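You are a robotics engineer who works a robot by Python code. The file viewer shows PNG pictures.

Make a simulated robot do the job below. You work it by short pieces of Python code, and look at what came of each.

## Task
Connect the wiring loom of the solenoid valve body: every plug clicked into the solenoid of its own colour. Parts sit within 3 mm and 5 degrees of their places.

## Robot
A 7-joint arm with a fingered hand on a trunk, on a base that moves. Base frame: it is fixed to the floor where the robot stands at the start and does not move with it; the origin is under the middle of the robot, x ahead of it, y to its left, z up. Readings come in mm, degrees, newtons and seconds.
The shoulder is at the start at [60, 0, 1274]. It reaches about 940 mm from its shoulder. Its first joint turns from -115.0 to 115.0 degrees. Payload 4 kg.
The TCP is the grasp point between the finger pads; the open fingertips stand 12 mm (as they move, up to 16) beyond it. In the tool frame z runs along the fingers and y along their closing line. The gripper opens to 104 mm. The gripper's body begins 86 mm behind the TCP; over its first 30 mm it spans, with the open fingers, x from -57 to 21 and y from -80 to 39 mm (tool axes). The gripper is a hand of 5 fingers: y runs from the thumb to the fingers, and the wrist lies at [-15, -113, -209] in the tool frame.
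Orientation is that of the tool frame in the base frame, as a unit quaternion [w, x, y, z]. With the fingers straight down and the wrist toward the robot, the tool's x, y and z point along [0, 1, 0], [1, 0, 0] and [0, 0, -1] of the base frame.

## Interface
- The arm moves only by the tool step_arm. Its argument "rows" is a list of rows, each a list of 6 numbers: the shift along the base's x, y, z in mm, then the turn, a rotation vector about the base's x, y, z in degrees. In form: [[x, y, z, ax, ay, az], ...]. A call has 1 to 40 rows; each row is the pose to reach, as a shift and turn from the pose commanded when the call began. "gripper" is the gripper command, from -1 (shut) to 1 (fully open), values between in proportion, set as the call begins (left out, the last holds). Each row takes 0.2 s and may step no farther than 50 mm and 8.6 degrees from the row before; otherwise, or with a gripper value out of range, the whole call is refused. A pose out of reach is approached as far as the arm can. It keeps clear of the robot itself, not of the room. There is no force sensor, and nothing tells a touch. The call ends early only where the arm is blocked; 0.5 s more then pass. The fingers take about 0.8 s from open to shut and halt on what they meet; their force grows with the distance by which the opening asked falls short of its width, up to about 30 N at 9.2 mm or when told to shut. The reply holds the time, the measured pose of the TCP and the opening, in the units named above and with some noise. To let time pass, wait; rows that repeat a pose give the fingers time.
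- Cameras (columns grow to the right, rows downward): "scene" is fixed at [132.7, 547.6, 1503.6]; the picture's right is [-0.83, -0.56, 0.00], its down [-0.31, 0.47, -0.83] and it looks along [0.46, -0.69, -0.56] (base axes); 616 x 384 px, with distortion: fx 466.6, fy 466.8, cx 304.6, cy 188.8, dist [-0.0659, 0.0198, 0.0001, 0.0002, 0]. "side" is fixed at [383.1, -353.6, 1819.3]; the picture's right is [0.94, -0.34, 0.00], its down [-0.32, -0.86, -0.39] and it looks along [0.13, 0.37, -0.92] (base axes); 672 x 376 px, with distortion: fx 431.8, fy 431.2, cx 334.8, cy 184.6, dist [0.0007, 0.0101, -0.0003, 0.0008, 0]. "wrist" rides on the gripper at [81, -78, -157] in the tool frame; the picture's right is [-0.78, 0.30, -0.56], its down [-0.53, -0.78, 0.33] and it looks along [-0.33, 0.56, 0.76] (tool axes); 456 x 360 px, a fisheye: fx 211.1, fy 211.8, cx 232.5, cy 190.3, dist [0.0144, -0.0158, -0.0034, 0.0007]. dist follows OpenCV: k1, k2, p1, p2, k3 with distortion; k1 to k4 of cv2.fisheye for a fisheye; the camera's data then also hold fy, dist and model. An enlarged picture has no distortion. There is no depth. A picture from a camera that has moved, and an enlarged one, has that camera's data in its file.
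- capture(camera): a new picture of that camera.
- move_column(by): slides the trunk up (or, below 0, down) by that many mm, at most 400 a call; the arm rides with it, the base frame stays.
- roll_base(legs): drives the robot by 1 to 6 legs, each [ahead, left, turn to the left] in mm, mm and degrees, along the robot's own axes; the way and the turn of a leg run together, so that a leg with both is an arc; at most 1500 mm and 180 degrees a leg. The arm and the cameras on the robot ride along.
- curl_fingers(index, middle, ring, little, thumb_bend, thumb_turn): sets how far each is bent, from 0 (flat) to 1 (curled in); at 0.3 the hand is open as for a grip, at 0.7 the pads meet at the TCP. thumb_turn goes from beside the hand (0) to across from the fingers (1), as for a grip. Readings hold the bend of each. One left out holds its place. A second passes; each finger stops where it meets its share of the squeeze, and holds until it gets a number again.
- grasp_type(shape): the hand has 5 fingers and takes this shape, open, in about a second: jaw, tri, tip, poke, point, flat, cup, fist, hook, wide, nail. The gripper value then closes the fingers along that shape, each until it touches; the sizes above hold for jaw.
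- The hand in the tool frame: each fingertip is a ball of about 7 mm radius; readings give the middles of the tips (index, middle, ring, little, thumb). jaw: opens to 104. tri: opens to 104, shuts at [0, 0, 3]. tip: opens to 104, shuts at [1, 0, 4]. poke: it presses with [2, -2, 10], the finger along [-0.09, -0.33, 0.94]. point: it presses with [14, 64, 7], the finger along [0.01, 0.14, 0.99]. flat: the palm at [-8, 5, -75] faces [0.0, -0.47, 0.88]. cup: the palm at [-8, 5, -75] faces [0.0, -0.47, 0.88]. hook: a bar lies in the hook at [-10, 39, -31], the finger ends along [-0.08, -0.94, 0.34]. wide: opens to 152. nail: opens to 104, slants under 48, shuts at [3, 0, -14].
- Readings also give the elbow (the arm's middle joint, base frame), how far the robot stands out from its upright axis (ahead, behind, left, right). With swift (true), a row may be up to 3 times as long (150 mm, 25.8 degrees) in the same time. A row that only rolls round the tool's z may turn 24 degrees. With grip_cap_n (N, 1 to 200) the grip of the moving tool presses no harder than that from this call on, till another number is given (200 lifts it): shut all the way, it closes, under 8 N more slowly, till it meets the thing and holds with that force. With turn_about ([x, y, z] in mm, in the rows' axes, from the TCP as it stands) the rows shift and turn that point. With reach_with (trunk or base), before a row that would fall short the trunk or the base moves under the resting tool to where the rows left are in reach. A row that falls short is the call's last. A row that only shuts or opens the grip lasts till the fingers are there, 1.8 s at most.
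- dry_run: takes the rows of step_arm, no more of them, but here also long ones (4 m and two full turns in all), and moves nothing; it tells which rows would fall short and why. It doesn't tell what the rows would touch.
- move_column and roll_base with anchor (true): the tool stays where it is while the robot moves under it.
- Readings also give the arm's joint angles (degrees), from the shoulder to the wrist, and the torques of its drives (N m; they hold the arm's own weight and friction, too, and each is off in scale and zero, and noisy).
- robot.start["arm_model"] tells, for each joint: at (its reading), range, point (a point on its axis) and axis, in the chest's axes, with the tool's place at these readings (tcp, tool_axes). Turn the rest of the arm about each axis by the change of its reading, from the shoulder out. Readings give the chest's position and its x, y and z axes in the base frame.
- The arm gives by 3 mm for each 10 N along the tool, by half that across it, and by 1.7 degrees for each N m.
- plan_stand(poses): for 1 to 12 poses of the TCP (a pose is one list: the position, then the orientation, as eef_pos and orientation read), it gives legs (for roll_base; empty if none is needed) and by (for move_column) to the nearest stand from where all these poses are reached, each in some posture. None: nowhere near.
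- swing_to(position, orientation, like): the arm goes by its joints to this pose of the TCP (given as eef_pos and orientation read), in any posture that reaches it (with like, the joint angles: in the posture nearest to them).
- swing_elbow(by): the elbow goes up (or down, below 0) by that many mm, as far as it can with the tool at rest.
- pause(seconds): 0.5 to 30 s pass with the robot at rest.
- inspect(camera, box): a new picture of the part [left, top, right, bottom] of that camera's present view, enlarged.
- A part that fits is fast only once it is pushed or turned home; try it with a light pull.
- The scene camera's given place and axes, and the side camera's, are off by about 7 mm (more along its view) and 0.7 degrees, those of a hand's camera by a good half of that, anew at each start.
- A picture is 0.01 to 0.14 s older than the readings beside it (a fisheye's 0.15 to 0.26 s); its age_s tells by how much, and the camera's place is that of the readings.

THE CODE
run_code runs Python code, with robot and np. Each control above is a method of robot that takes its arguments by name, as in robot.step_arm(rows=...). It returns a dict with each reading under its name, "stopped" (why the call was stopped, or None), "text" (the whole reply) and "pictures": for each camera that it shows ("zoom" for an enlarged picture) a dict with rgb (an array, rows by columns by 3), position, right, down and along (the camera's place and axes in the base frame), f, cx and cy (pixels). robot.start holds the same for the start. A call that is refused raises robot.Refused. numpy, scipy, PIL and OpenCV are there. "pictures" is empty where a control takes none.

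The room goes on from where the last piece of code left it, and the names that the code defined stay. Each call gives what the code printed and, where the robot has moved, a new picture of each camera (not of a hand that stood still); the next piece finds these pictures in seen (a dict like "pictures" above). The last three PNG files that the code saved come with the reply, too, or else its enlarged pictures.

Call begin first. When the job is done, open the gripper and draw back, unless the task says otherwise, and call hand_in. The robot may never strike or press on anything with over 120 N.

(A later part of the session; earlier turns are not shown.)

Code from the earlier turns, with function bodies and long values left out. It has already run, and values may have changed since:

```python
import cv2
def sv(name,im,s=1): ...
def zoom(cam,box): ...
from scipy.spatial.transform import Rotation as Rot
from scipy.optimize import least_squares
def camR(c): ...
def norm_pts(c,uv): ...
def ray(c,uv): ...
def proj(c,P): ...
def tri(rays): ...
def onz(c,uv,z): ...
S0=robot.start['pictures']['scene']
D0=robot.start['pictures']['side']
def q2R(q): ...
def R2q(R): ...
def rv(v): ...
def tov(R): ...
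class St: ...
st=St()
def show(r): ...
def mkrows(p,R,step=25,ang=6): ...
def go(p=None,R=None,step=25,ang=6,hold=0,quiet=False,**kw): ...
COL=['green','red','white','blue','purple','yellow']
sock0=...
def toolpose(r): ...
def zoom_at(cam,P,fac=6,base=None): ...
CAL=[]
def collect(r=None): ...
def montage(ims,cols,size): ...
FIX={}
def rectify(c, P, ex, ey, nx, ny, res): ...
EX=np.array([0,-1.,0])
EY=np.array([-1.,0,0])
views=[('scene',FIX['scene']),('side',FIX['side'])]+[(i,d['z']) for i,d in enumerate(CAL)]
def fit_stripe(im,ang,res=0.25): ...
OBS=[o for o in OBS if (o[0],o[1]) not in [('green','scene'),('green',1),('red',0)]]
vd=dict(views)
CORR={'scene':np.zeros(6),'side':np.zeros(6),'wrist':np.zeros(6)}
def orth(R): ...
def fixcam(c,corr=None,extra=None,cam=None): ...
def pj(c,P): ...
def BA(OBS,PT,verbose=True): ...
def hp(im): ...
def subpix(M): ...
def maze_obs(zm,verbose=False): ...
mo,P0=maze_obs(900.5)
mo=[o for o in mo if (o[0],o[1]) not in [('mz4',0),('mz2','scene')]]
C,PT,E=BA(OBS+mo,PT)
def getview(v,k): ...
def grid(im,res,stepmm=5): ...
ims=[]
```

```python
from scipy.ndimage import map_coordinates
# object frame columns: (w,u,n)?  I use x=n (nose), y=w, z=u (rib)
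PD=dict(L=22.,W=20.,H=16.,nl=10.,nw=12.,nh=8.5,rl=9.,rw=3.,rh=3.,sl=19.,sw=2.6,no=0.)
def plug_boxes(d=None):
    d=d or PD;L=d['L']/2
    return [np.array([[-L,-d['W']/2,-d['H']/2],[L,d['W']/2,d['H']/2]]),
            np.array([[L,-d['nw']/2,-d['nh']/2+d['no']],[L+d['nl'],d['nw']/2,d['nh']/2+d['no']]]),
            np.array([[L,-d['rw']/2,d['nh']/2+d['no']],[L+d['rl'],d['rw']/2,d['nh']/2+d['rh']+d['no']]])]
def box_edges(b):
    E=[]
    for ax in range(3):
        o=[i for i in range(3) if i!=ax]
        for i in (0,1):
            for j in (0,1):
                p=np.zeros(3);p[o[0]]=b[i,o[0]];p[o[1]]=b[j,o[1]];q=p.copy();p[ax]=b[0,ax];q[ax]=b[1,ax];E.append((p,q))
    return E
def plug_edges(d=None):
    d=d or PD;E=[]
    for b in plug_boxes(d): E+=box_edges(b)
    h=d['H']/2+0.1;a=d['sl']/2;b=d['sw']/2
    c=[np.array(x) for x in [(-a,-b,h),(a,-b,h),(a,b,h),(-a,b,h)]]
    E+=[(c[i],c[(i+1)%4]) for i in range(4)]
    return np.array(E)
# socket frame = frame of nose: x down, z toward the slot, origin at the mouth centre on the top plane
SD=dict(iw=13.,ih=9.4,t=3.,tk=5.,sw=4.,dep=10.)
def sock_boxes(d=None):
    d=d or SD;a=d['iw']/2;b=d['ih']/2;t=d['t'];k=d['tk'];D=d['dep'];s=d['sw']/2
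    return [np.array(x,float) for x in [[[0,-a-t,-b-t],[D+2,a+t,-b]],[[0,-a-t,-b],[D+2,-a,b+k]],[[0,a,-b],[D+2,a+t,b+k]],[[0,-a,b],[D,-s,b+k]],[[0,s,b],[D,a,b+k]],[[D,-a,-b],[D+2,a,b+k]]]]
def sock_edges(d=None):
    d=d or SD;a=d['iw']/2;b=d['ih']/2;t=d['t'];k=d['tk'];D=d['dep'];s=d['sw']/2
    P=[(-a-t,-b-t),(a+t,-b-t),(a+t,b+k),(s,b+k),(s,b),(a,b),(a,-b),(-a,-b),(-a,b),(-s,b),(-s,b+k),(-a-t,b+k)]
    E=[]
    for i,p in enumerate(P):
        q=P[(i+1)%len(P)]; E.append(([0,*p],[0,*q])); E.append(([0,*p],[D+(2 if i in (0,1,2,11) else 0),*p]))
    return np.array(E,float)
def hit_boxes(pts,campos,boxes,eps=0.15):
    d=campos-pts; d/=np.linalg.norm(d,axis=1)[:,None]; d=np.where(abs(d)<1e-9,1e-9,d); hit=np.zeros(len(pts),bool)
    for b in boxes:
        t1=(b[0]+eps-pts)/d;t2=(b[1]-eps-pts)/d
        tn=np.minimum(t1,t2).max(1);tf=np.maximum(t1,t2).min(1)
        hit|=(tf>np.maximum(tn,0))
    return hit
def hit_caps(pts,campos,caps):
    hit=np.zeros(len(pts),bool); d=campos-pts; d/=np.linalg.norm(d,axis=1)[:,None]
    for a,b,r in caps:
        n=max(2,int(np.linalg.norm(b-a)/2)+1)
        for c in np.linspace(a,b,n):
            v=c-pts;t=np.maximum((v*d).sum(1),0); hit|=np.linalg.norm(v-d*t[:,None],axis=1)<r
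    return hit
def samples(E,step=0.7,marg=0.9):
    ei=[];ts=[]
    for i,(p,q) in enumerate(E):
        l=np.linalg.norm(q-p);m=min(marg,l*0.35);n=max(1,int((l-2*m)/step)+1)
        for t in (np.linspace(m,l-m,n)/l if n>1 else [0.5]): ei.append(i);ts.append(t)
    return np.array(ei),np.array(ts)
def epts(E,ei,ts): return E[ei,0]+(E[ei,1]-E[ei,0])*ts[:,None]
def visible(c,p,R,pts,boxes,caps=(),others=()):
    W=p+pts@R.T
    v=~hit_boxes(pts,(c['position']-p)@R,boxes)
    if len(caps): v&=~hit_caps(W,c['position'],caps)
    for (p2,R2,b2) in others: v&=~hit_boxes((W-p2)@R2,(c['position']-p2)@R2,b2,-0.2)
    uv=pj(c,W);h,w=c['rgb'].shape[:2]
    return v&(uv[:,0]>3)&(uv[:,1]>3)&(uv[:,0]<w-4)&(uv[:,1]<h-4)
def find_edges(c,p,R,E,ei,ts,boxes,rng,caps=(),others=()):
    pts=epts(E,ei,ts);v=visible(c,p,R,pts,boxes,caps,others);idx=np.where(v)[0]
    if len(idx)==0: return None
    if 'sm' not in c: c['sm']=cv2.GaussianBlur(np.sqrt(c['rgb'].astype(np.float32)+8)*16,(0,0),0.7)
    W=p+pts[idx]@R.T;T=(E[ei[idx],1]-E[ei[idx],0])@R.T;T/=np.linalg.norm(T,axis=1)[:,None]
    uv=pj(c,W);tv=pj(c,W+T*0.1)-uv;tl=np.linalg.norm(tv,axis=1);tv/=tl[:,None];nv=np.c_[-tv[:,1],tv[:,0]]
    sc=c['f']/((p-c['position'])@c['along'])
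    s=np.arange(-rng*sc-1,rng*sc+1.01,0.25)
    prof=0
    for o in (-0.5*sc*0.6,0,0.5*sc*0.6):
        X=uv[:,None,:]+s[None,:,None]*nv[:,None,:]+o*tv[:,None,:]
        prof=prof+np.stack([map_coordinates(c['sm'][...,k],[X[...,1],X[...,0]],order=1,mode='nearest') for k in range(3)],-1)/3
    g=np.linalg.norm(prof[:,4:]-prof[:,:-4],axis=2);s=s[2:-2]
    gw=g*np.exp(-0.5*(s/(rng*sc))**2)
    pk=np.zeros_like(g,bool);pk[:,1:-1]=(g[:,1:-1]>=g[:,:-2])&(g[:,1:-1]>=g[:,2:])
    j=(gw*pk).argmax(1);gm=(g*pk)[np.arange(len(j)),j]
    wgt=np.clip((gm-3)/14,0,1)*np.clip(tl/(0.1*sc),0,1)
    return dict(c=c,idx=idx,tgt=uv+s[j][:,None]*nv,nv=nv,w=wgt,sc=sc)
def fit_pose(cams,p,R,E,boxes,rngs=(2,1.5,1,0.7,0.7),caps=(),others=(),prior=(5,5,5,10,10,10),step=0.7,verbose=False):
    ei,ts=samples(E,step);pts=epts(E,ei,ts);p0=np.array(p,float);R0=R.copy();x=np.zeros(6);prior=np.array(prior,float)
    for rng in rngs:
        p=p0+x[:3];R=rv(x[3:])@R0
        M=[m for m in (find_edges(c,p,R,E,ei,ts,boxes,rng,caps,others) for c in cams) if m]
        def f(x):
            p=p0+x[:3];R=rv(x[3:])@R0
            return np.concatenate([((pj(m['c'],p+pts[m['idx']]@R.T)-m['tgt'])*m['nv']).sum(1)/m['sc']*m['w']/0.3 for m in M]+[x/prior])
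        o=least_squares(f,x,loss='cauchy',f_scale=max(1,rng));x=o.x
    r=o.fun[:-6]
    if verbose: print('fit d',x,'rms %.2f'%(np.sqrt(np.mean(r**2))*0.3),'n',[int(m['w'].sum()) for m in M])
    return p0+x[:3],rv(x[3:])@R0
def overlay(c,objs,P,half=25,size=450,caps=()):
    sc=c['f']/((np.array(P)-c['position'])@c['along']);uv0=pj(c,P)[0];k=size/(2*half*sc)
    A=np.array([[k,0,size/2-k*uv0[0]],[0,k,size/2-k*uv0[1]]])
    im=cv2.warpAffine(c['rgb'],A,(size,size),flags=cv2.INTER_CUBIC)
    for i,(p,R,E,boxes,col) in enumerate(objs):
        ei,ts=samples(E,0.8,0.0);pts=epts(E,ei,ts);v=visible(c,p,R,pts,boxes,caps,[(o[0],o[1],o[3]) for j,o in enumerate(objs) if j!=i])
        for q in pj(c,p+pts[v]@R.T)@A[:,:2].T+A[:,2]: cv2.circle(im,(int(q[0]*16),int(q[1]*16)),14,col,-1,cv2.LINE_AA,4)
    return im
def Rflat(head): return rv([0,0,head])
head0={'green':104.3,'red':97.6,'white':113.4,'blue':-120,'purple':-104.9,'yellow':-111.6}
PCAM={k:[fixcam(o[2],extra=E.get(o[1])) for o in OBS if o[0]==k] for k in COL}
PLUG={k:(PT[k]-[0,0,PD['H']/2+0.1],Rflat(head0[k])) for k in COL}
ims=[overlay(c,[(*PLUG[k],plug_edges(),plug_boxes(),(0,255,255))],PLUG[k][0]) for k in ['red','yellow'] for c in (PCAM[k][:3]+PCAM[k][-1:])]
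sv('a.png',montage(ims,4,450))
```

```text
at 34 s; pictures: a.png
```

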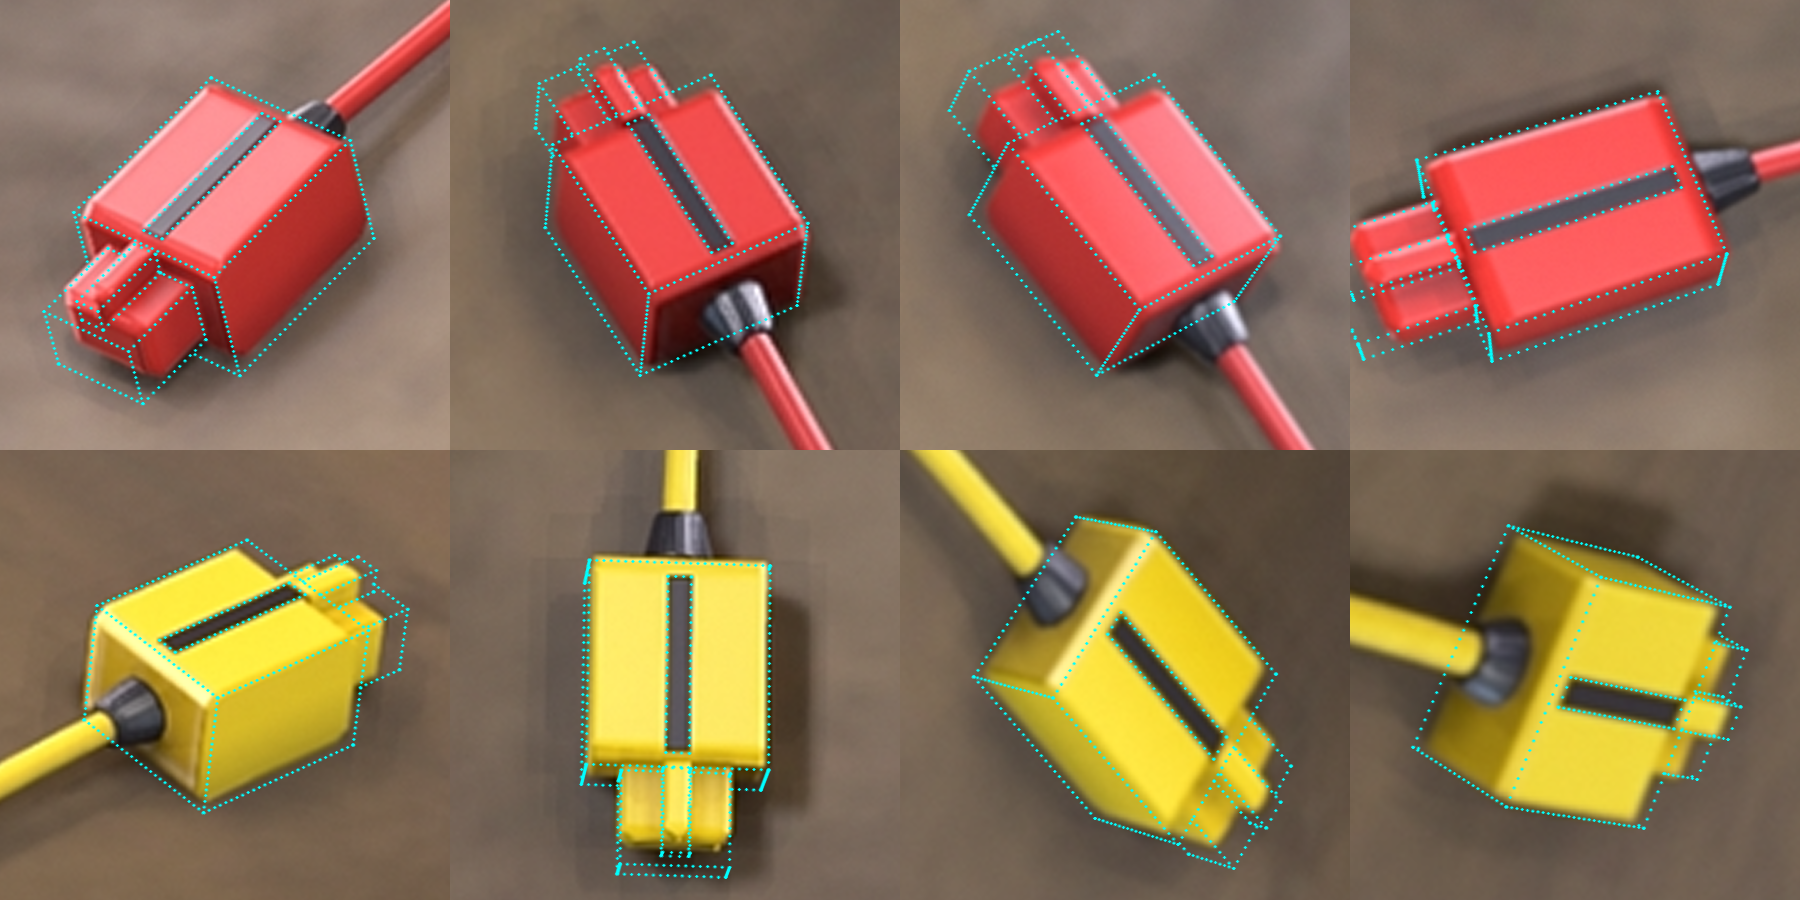

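```python
def fit_dims(objs,D,keys,edges_fn,boxes_fn,rngs=(1.5,1,0.7,0.7)):
    D=dict(D)
    for rng in rngs:
        Ed=edges_fn(D);ei,ts=samples(Ed);B=boxes_fn(D)
        M=[(o,m) for o in objs for m in (find_edges(c,o[1],o[2],Ed,ei,ts,B,rng) for c in o[0]) if m]
        def f(x):
            d=dict(D);d.update(zip(keys,x));pts=epts(edges_fn(d),ei,ts)
            return np.concatenate([((pj(m['c'],o[1]+pts[m['idx']]@o[2].T)-m['tgt'])*m['nv']).sum(1)/m['sc']*m['w']/0.3 for o,m in M])
        x=least_squares(f,[D[k] for k in keys],loss='cauchy').x;D.update(zip(keys,x))
    return D
PD.update(nl=8,rl=7.5,nh=8,rh=3.3)
PD=fit_dims([(PCAM[k],*PLUG[k]) for k in COL],PD,['L','W','nl','nw','nh','rl','rw','rh','sl','sw'],plug_edges,plug_boxes)
print({k:round(float(v),2) for k,v in PD.items()})
PE,PB=plug_edges(),plug_boxes()
for k in COL:
    PLUG[k]=fit_pose(PCAM[k],*PLUG[k],PE,PB,rngs=(1,0.7,0.7),verbose=True);print(k,PLUG[k][0],Rot.from_matrix(PLUG[k][1]).as_euler('xyz',degrees=True))
def Rsock(h):
    x=np.array([0,0,-1.]);z=np.array([np.cos(np.radians(h)),np.sin(np.radians(h)),0]);return np.c_[x,np.cross(z,x),z]
slot0={'green':-4.5,'red':175.5,'white':85.5,'blue':-4.5,'purple':-94.5,'yellow':175.5}
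SCAM={k:[c for c in (getview(v,k) for v in ['scene','side']+{'green':[6,7,0],'red':[6,3,0,7],'white':[6,0,5,7],'blue':[6,3,5,4,0],'purple':[3,4,5,6],'yellow':[3,4,5,2]}[k]) if c is not None] for k in COL}
SOCK={}
for i,k in enumerate(COL):
    p=np.array([742.6,3.3,950.5])+(i-1)*np.array([-3.6,-46,0])
    SOCK[k]=fit_pose(SCAM[k],p,Rsock(slot0[k]),sock_edges(),sock_boxes(),rngs=(3,2,1.5,1,0.7,0.7),prior=(3,3,1,.05,.05,3),verbose=True)
    print(k,SOCK[k][0],np.degrees(np.arctan2(SOCK[k][1][1,2],SOCK[k][1][0,2])))
ims=[overlay(c,[(*SOCK[k],sock_edges(),sock_boxes(),(0,255,255))],SOCK[k][0],18,330) for j in range(3) for k in COL for c in [SCAM[k][j]]]
sv('a.png',montage(ims,6,330))
```

```text
{'L': 20.66, 'W': 19.0, 'H': 16.0, 'nl': 7.44, 'nw': 12.07, 'nh': 8.75, 'rl': 7.33, 'rw': 2.86, 'rh': 3.46, 'sl': 19.34, 'sw': 2.59, 'no': 0.0}
fit d [ 0.3  -0.07 -0.11 -1.24 -1.44 -0.54] rms 0.25 n [259, 259, 262, 279, 277, 254]
green [497.35 137.36 869.63] [ -1.1    1.56 103.74]
fit d [ 0.26 -0.08  0.23 -0.36 -2.01 -0.26] rms 0.20 n [296, 244, 255, 229, 256]
red [672.12 230.74 869.93] [-1.95  0.62 97.33]
fit d [ 0.08  0.17  0.12  0.49 -1.43  0.16] rms 0.18 n [258, 228, 217, 222, 190]
white [565.25 202.18 869.78] [ -1.5    0.12 113.56]
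fit d [ 0.15  0.07  0.06 -0.56 -0.1  -0.39] rms 0.22 n [223, 300, 219, 211, 217, 187]
blue [ 528.03 -307.03  869.75] [   0.37   -0.44 -120.39]
fit d [ 0.24  0.08 -0.01 -0.71 -0.6  -0.36] rms 0.21 n [218, 275, 208, 204]
purple [ 629.59 -351.25  869.69] [   0.76   -0.53 -105.26]
fit d [ 0.04  0.11  0.11  0.21  0.18 -0.17] rms 0.25 n [229, 287, 242, 238, 279, 242, 196]
yellow [ 469.85 -233.47  869.84] [  -0.25    0.13 -111.77]
fit d [ 1.3   1.47 -0.3  -0.01  0.01  0.38] rms 0.23 n [180, 179, 149, 145, 172]
green [747.5   50.77 950.2 ] -4.116756344429931
fit d [1.34 0.63 0.02 0.51 0.02 0.51] rms 0.27 n [180, 173, 140, 189, 186, 139]
red [743.94   3.93 950.52] 176.00598687738784
fit d [ 1.2  -0.24  0.15 -0.03 -1.35  0.34] rms 0.22 n [143, 175, 147, 152, 156, 134]
white [740.2  -42.94 950.65] 85.83677157695567
fit d [ 1.62 -1.27  0.09  0.    0.7   0.68] rms 0.27 n [167, 170, 134, 179, 158, 185, 161]
blue [737.02 -89.97 950.59] -3.8196807482071917
fit d [ 1.27 -2.03  1.04  4.32  0.    1.53] rms 0.23 n [139, 139, 139, 126, 120, 105]
purple [ 733.07 -136.73  951.54] -92.98156823128838
fit d [ 0.55 -0.73  2.24 -3.85  0.02 -2.56] rms 0.24 n [157, 113, 108, 100, 67, 82]
yellow [ 728.75 -181.43  952.74] 172.94778319131595
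at 34 s; pictures: a.png
```

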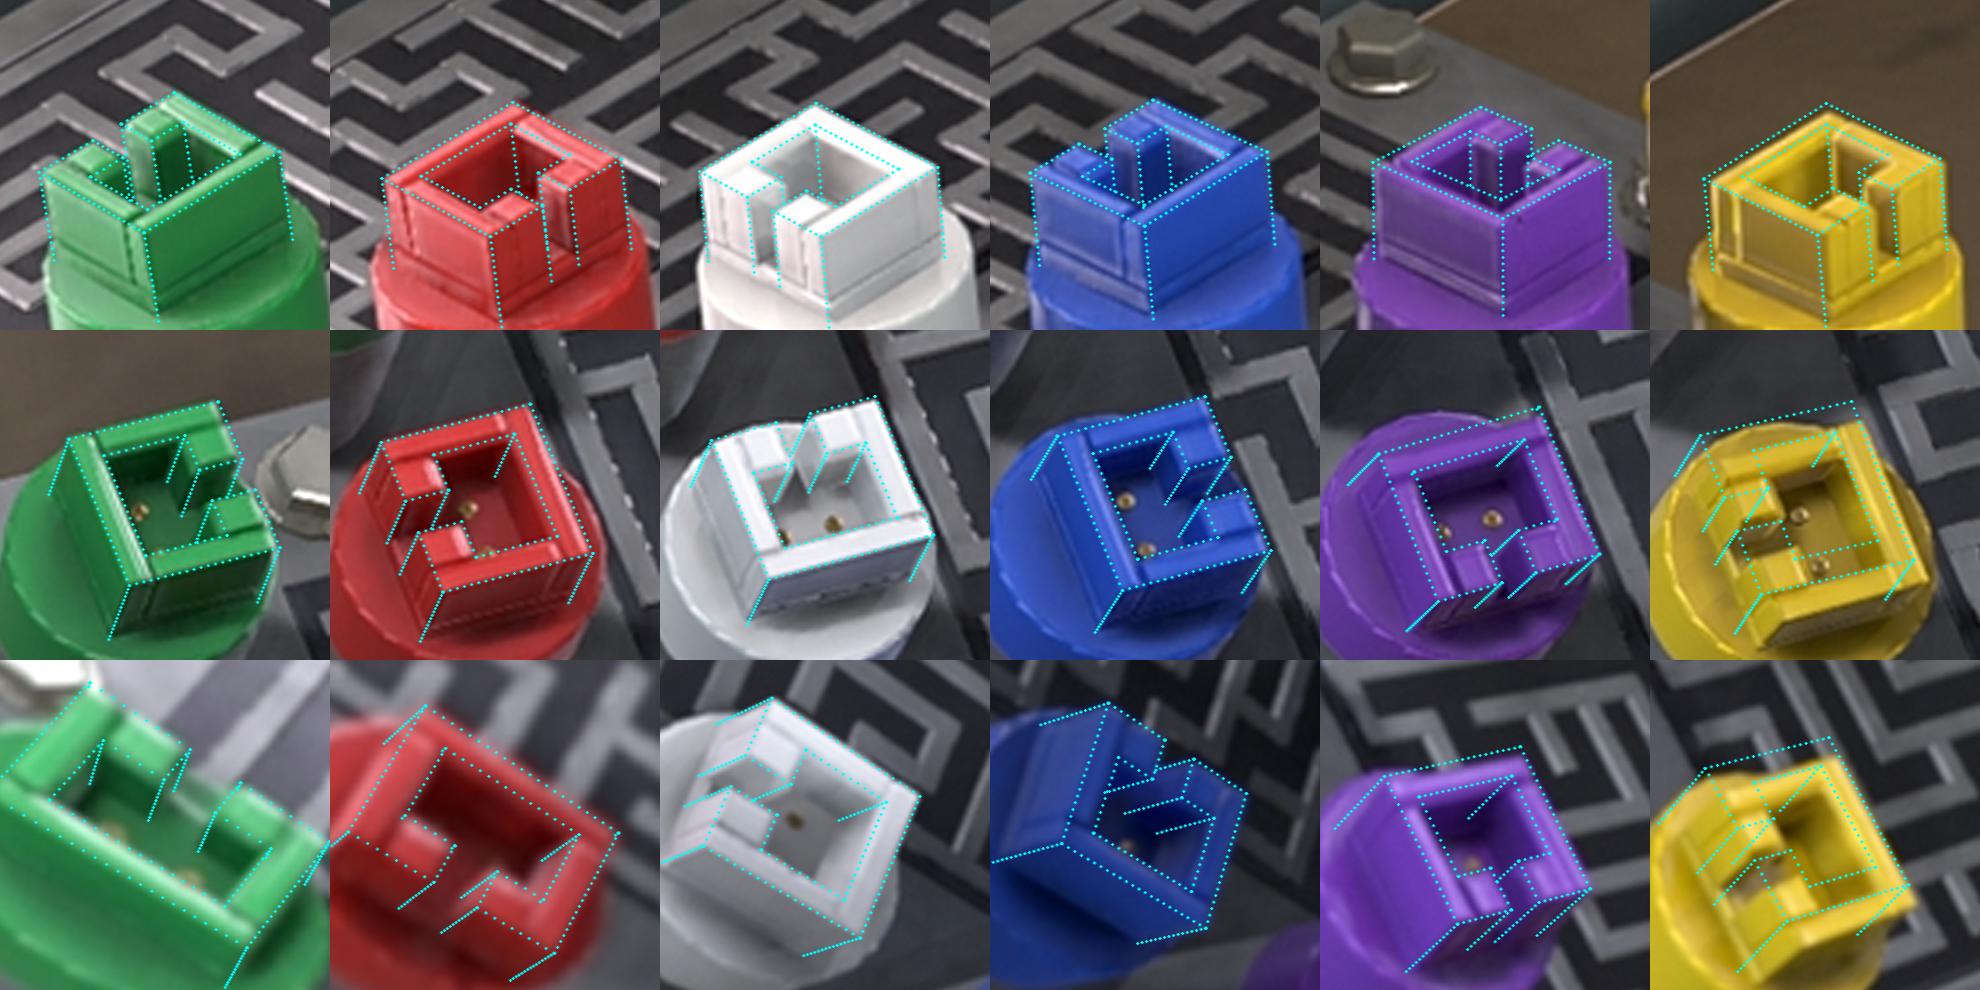

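```python
slot0={'green':-4.1,'red':175.9,'white':85.9,'blue':-4.1,'purple':-94.1,'yellow':175.9}
dirn=np.array([-np.sin(np.radians(4.2)),-np.cos(np.radians(4.2)),0])
for it in range(2):
    for i,k in enumerate(COL):
        p=np.array([743.9,3.9,950.5])+(i-1)*47*dirn
        SOCK[k]=fit_pose(SCAM[k],p,Rsock(slot0[k]),sock_edges(),sock_boxes(),rngs=(1,0.7,0.7),prior=(3,3,1,.01,.01,1))
        print(k,SOCK[k][0],SOCK[k][0]-p,np.degrees(np.arctan2(SOCK[k][1][1,2],SOCK[k][1][0,2])))
    SD=fit_dims([(SCAM[k],*SOCK[k]) for k in COL],SD,['iw','ih','t','tk','sw'],sock_edges,sock_boxes,(0.8,0.7))
    print({k:round(float(v),2) for k,v in SD.items()})
ims=[overlay(c,[(*SOCK[k],sock_edges(),sock_boxes(),(0,255,255))],SOCK[k][0],18,330) for j in range(3) for k in COL for c in [SCAM[k][j]]]
sv('a.png',montage(ims,6,330))
Sf=fixcam(S0,cam='scene');Df=fixcam(D0,cam='side')
ZT=861.8
print('table corners scene',[onz(Sf,u,ZT) for u in [(20,298),(320,123),(460,170),(240,383),(160,212)]])
print('table corners side',[onz(Df,u,ZT) for u in [(266,62),(418,30),(577,375),(340,340)]])
print('body',[onz(Df,u,900) for u in [(405,136),(455,124),(506,237),(450,254)]])
sv('b.png',rectify(Df,[640,-50,ZT],EX,EY,1100,600,1))
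```

```text
green [747.49  50.77 950.2 ] [ 0.15 -0.   -0.3 ] -4.12189718623712
red [743.95   3.93 950.51] [0.05 0.03 0.01] 175.84932184554538
white [740.19 -42.92 950.62] [-0.26  0.05  0.12] 85.74205714591079
blue [736.99 -89.96 950.61] [-0.03 -0.11  0.11] -3.839959330157041
purple [ 733.54 -136.82  950.62] [-0.03 -0.09  0.12] -94.39160871757517
yellow [ 730.08 -183.92  950.58] [-0.05 -0.33  0.08] 175.94664128913422
{'iw': 13.36, 'ih': 9.43, 't': 2.85, 'tk': 4.86, 'sw': 3.95, 'dep': 10.0}
green [747.4   50.76 950.32] [ 0.05 -0.01 -0.18] -4.026813892259223
red [743.88   3.93 950.59] [-0.02  0.03  0.09] 175.81213807981504
white [740.26 -42.95 950.62] [-0.2   0.02  0.12] 85.83922144974207
blue [736.98 -89.93 950.66] [-0.03 -0.08  0.16] -4.043947244822603
purple [ 733.6  -136.89  950.57] [ 0.03 -0.17  0.07] -94.45926869111508
yellow [ 730.12 -183.9   950.72] [-0.01 -0.3   0.22] 176.11448318104644
{'iw': 13.69, 'ih': 9.64, 't': 2.7, 'tk': 4.73, 'sw': 3.97, 'dep': 10.0}
table corners scene [array([899.49, 372.26, 861.8 ]), array([ 833.52, -532.26,  861.8 ]), array([ 390.67, -517.97,  861.8 ]), array([456.25, 264.82, 861.8 ]), array([887.49,  46.38, 861.8 ])]
table corners side [array([468.34, 444.9 , 861.8 ]), array([906.35, 407.03, 861.8 ]), array([ 838.27, -522.47,  861.8 ]), array([ 411.9 , -298.94,  861.8 ])]
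body [array([719.65,  84.21, 900.  ]), array([848.6 ,  73.61, 900.  ]), array([ 826.3 , -224.04,  900.  ]), array([ 694.25, -216.9 ,  900.  ])]
at 34 s; pictures: a.png, b.png
```

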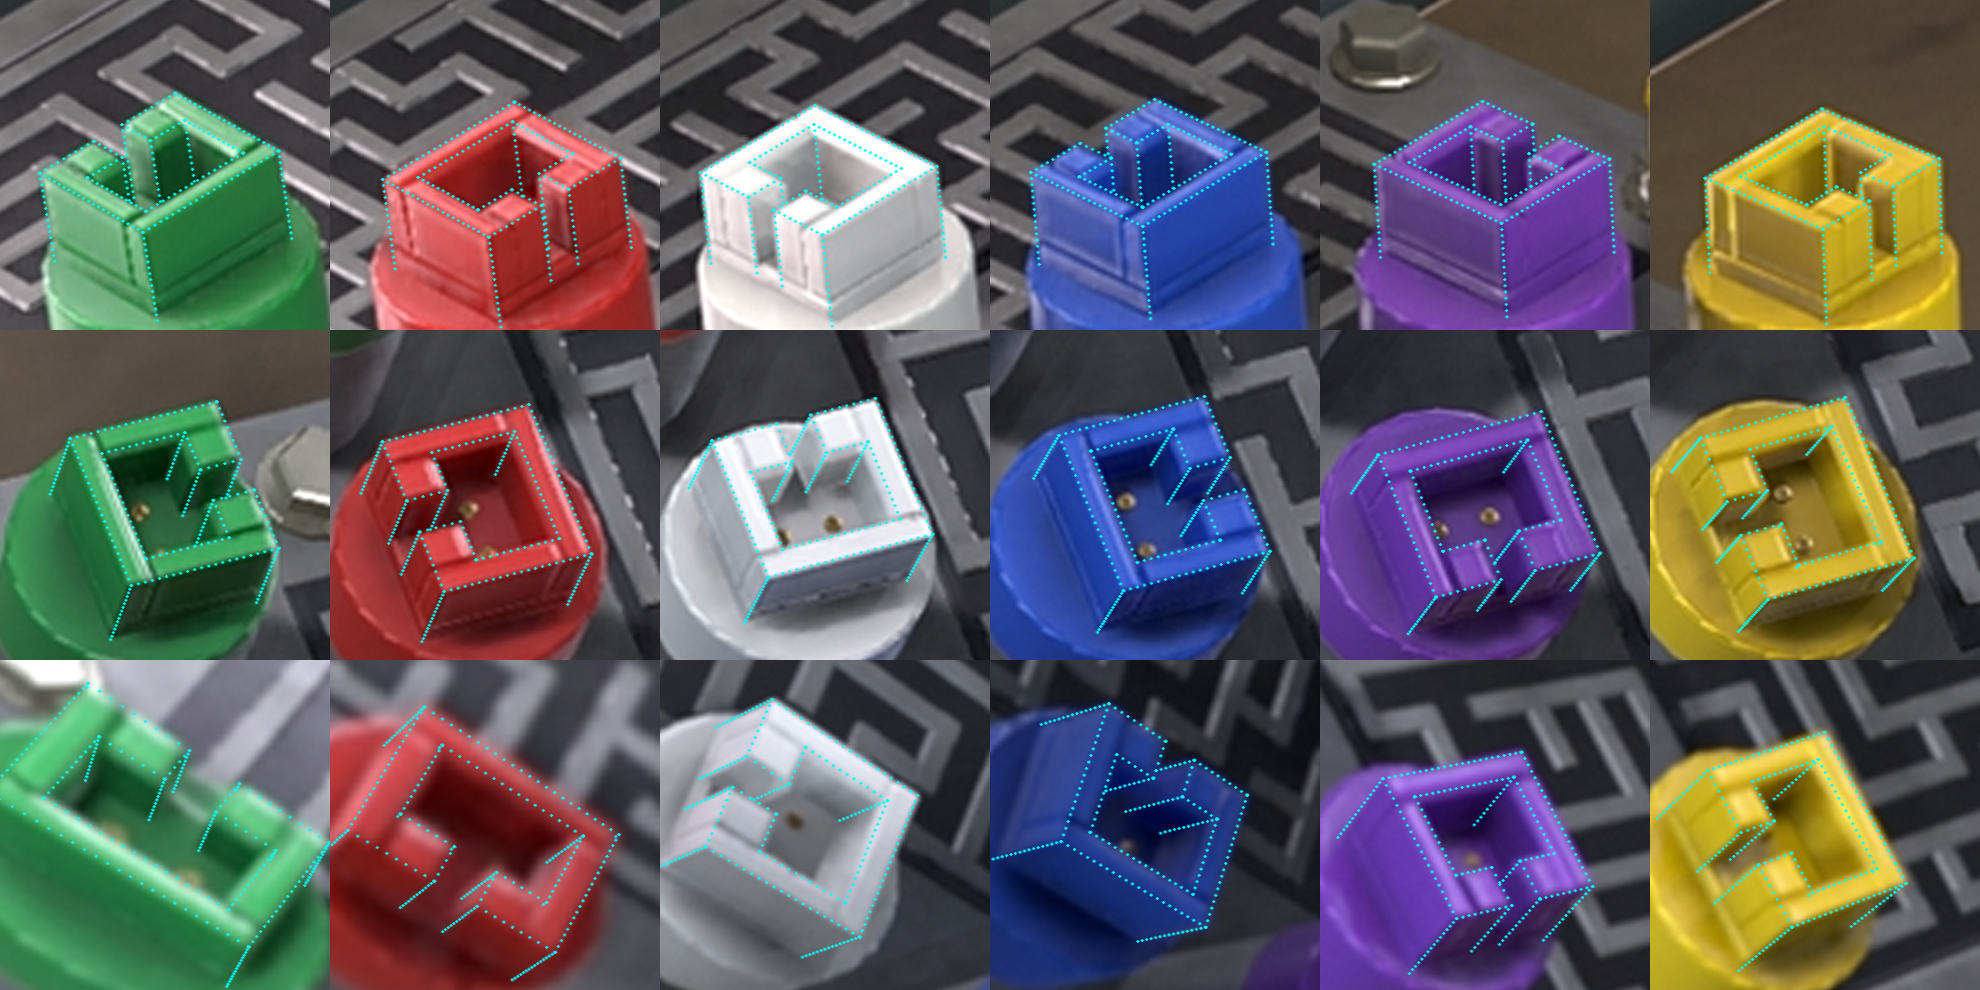

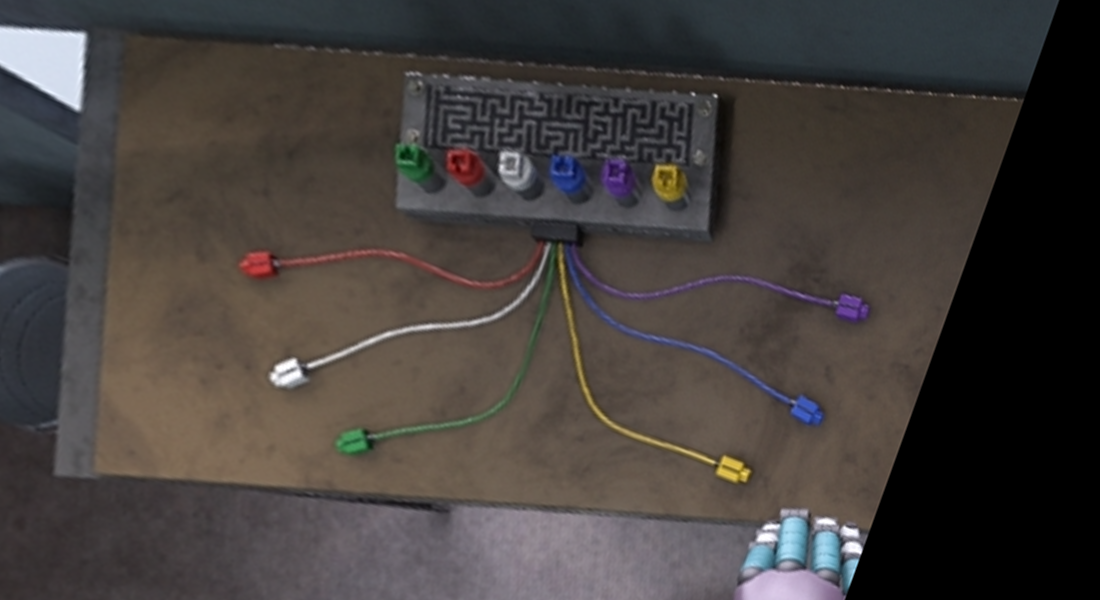

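```python
for i,k in enumerate(COL):
    SOCK[k]=(np.array([743.9,3.9,950.6])+(i-1)*47.03*dirn,Rsock(slot0[k]))
SE,SB=sock_edges(),sock_boxes()
def plane(c,a,b):
    o,d1=ray(c,a);_,d2=ray(c,b);n=np.cross(d1,d2);n/=np.linalg.norm(n);return n,n@o
n1,e1=plane(Sf,(20,92),(320,2));n2,e2=plane(Df,(513,3),(670,268))
for y in (400,0,-400):
    print('board top edge',np.linalg.solve(np.array([n1,n2,[0,1,0]]),[e1,e2,y]))
Wf=[fixcam(d['W'],cam='wrist') for d in CAL]
print('top left corner',tri([ray(Wf[2],(331,19)),ray(Df,(513,3))]))
print('top right corner',tri([ray(Wf[0],(430,186)),ray(Wf[4],(409,85)),ray(Wf[5],(350,49)),ray(Wf[6],(374,186))]))
AM=robot.start['arm_model'];AX=np.array(AM['axis']);AX/=np.linalg.norm(AX,axis=1)[:,None];AP=np.array(AM['point']);Q0=np.array(AM['at']);QR=np.array(AM['range'])
TR0=orth(np.array(AM['tool_axes']).T);TP0=np.array(AM['tcp'])
def rod(a,t):
    K=np.array([[0,-a[2],a[1]],[a[2],0,-a[0]],[-a[1],a[0],0]]);return np.eye(3)+np.sin(t)*K+(1-np.cos(t))*K@K
def fk(q,cp=np.array([1,0,1274.]),cR=np.eye(3)):
    R=cR.copy();t=np.array(cp,float);pts=[];axs=[]
    for i in range(7):
        pts.append(R@AP[i]+t);axs.append(R@AX[i])
        Ri=rod(AX[i],np.radians(q[i]-Q0[i]));t=t+R@(AP[i]-Ri@AP[i]);R=R@Ri
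    return R@TP0+t,R@TR0,np.array(pts),np.array(axs)
def chest(r): return np.array(r['chest position'],float),orth(np.array(r['chest axes']).T)
for d in CAL:
    r=d['r'];p,R,pts,ax=fk(r['joint angles'],*chest(r));pm,Rm=toolpose(r);print(p-pm,tov(R@Rm.T),(pts[5]-p)@R,(pts[6]-p)@R)
print(np.linalg.norm(np.diff(AP,axis=0),axis=1))
sv('a.png',montage([CAL[i]['W']['rgb'] for i in (0,2,4,5)],2,912))
```

```text
board top edge [ 921.68  400.   1216.53]
board top edge [ 894.74    0.   1213.23]
board top edge [ 867.8  -400.   1209.93]
top left corner (array([ 819.93,  156.62, 1222.23]), [np.float64(81.2471216084151), np.float64(81.24712160841491)])
top right corner (array([ 841.9 , -557.86, 1207.4 ]), [np.float64(1.247103685217105), np.float64(3.6950825402780096), np.float64(3.981415605816171), np.float64(6.364553726023231)])
[-1.22  2.58 -0.12] [ 0.   -0.1   0.09] [ -15.05 -113.5  -209.25] [ -15.04  -71.42 -153.33]
[-2.26  1.47  0.69] [-0.07 -0.04  0.03] [ -15.06 -113.5  -209.25] [ -15.04  -71.42 -153.33]
[-0.97  2.29  0.92] [ 0.1  -0.03  0.08] [ -15.07 -113.5  -209.25] [ -15.04  -71.42 -153.33]
[-1.27 -0.15  0.41] [ 0.    0.02 -0.13] [ -15.06 -113.5  -209.25] [ -15.04  -71.42 -153.33]
[-0.76  1.17 -1.3 ] [0.13 0.03 0.04] [ -15.03 -113.5  -209.25] [ -15.04  -71.42 -153.33]
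[-1.38  0.45  0.38] [ 0.   -0.16 -0.1 ] [ -14.98 -113.53 -209.23] [ -15.04  -71.42 -153.33]
[-0.69  1.77  0.22] [ 0.02 -0.06 -0.11] [ -14.99 -113.52 -209.23] [ -15.04  -71.42 -153.33]
[-0.92  1.74  1.12] [-0.15 -0.03 -0.1 ] [ -14.99 -113.56 -209.21] [ -15.04  -71.42 -153.33]
[100.   105.01 245.01 112.04 238.02  69.98]
at 34 s; pictures: a.png
```

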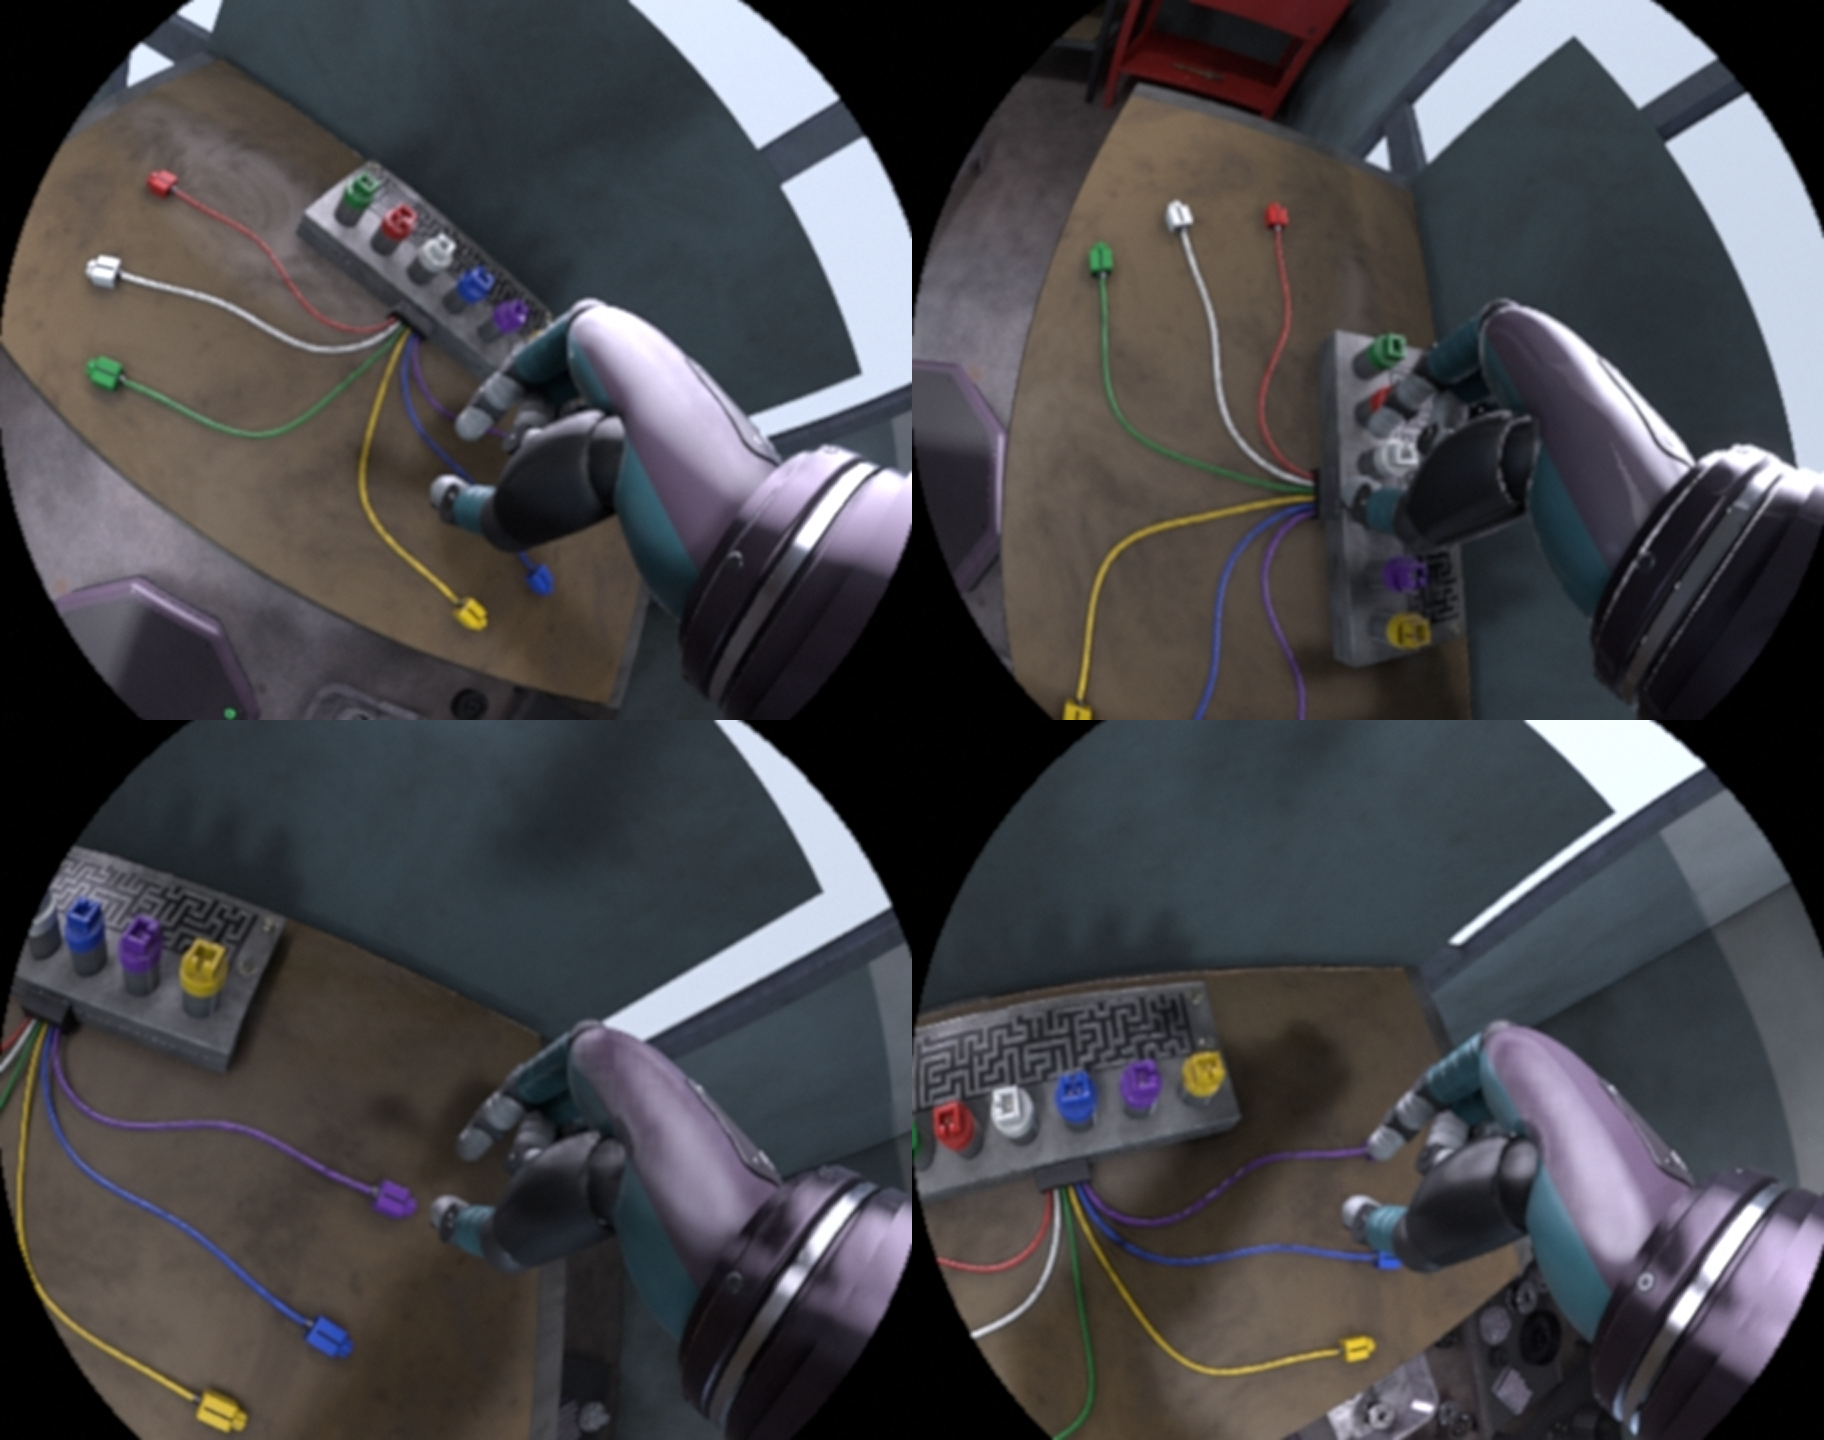

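```python
def ik(p,R,q0,cp,cR=np.eye(3),it=60,pull=None):
    q=np.array(q0,float)
    for i in range(it):
        pp,RR,pts,ax=fk(q,cp,cR)
        e=np.r_[(p-pp)/200,Rot.from_matrix(R@RR.T).as_rotvec()]
        if np.linalg.norm(e)<1e-4 and (pull is None or i>15): break
        J=np.r_[np.cross(ax,pp-pts).T/200,ax.T]
        Ji=J.T@np.linalg.inv(J@J.T+1e-3*np.eye(6))
        dq=Ji@e
        if pull is not None and i<it-15: dq+=(np.eye(7)-np.linalg.pinv(J)@J)@np.radians(pull-q)*0.3
        m=np.abs(dq).max(); dq*=min(1,0.3/max(m,1e-9))
        q=np.clip(q+np.degrees(dq),QR[:,0]+1,QR[:,1]-1)
    return q,np.linalg.norm(e)<2e-3
rng_=np.random.default_rng(0)
def iksols(p,R,cp=None,cR=None,n=40):
    if cp is None: cp,cR=chest(st.last)
    out=[]
    for i in range(n):
        q,ok=ik(p,R,QR[:,0]+(QR[:,1]-QR[:,0])*(0.15+0.7*rng_.random(7)),cp,cR)
        if ok:
            pts=fk(q,cp,cR)[2]; out.append((min((q-QR[:,0]).min(),(QR[:,1]-q).min()),q,pts[3]))
    return sorted(out,key=lambda s:-s[0])
def swing(p,R,like=None):
    kw={} if like is None else {'like':[float(x) for x in like]}
    r=robot.swing_to(position=[float(x) for x in p],orientation=R2q(R),**kw)
    st.p=np.array(p,float);st.R=R.copy();st.last=r;show(r);return r
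Rv=np.c_[-Sf['right'],Sf['along'],Sf['down']]
pv=np.array([520,-20,1040.])
for s in iksols(pv,Rv)[:12]: print(s)
```

```text
(np.float64(55.3765834164855), array([-33.38,  59.18, -58.56,  96.62,  57.51,  57.55,   9.96]), array([ 310.99,  166.37, 1452.87]))
(np.float64(55.374198589979756), array([-21.29,  48.17, -38.18,  96.63,  36.51,  46.76,  22.62]), array([ 302.97,   95.74, 1507.1 ]))
(np.float64(55.37333254504715), array([-17.91,  46.38, -33.16,  96.63,  31.33,  45.05,  26.15]), array([ 301.1 ,   78.98, 1515.13]))
(np.float64(55.372897222055514), array([-18.43,  46.63, -33.92,  96.63,  32.11,  45.29,  25.61]), array([ 301.37,   81.47, 1514.03]))
(np.float64(55.37151301974279), array([-13.36,  44.52, -26.64,  96.63,  24.6 ,  43.3 ,  30.89]), array([ 298.74,   57.77, 1523.28]))
(np.float64(55.37135212214915), array([ -9.38,  43.29, -21.08,  96.63,  18.87,  42.18,  35.03]), array([ 296.8 ,   40.17, 1528.48]))
(np.float64(55.37108601866075), array([ 1.03, 41.54, -6.93, 96.63,  4.38, 40.72, 45.74]), array([ 292.05,   -3.13, 1535.77]))
(np.float64(55.371005310351606), array([ 0.65, 41.57, -7.44, 96.63,  4.9 , 40.74, 45.35]), array([ 292.22,   -1.59, 1535.63]))
(np.float64(55.37084744468402), array([ 3.39, 41.39, -3.76, 96.63,  1.16, 40.64, 48.14]), array([ 291.01,  -12.65, 1536.37]))
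(np.float64(55.37070011688702), array([ 40.48,  53.17,  48.96,  96.63, -51.23,  53.6 ,  84.63]), array([ 273.07, -180.95, 1483.78]))
(np.float64(55.370244410171864), array([10.29, 41.46,  5.48, 96.63, -8.2 , 40.92, 55.13]), array([ 288.  ,  -40.37, 1536.12]))
(np.float64(55.37005627831404), array([ 13.6 ,  41.76,   9.93,  96.63, -12.67,  41.32,  58.44]), array([ 286.56,  -53.77, 1534.93]))
at 34 s; pictures: none, as the robot has not moved
```

```python
r=swing(pv,Rv,[3,41,-4,96,1,40,48])
def zbox(cam,box):
    z=dict(zoom(cam,box));z['cam']=cam;return fixcam(z)
def toolview(c,p,R,axes,center,n=(900,900),res=0.4,stepmm=20):
    ex,ey=R[:,axes[0]],R[:,axes[1]];sx=1 if np.cross(ex,ey)@c['along']>0 else -1
    im=rectify(c,p+R@center,ex*sx,ey,n[0],n[1],res).copy()
    for t in range(-400,400,stepmm):
        x=int(round((n[0]-1)/2+sx*(t-center[axes[0]])/res));y=int(round((n[1]-1)/2+(t-center[axes[1]])/res))
        if 0<=x<n[0]: im[::4,x]=(255,255,0);cv2.putText(im,str(t),(x+2,12),0,0.4,(255,255,0),1)
        if 0<=y<n[1]: im[y,::4]=(255,255,0);cv2.putText(im,str(t),(2,y-2),0,0.4,(255,255,0),1)
    return im
p,R=toolpose(r)
u=proj(Sf,[p,p+R@[0,0,-260],p+R@[110,0,-150],p+R@[-110,0,-150]]);print(u)
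c=zbox('scene',[int(u[:,0].min()-10),int(max(0,u[:,1].min()-10)),int(u[:,0].max()+10),int(u[:,1].max()+15)])
sv('a.png',toolview(c,p,R,(0,2),np.array([0,-80,-130.]),(900,1000),0.33))
c=fixcam(zoom_at('scene',p+R@[-10,0,-40],5))
sv('b.png',toolview(c,p,R,(0,2),np.array([-10,0,-45.]),(900,900),0.15,10))
```

```text
t 38.2 pos [519.9, -21.0, 1039.5] dp [-0.1 -1.  -0.5] dR [ 0.12 -0.09  0.32] w 21.4 q [3.8, 41.2, -3.4, 97.0, 1.1, 40.3, 47.8] stop None
[[311.92 186.  ]
 [311.71  39.56]
 [249.6  101.22]
 [373.88 101.25]]
at 38 s; pictures: scene, wrist, side, a.png, b.png
```

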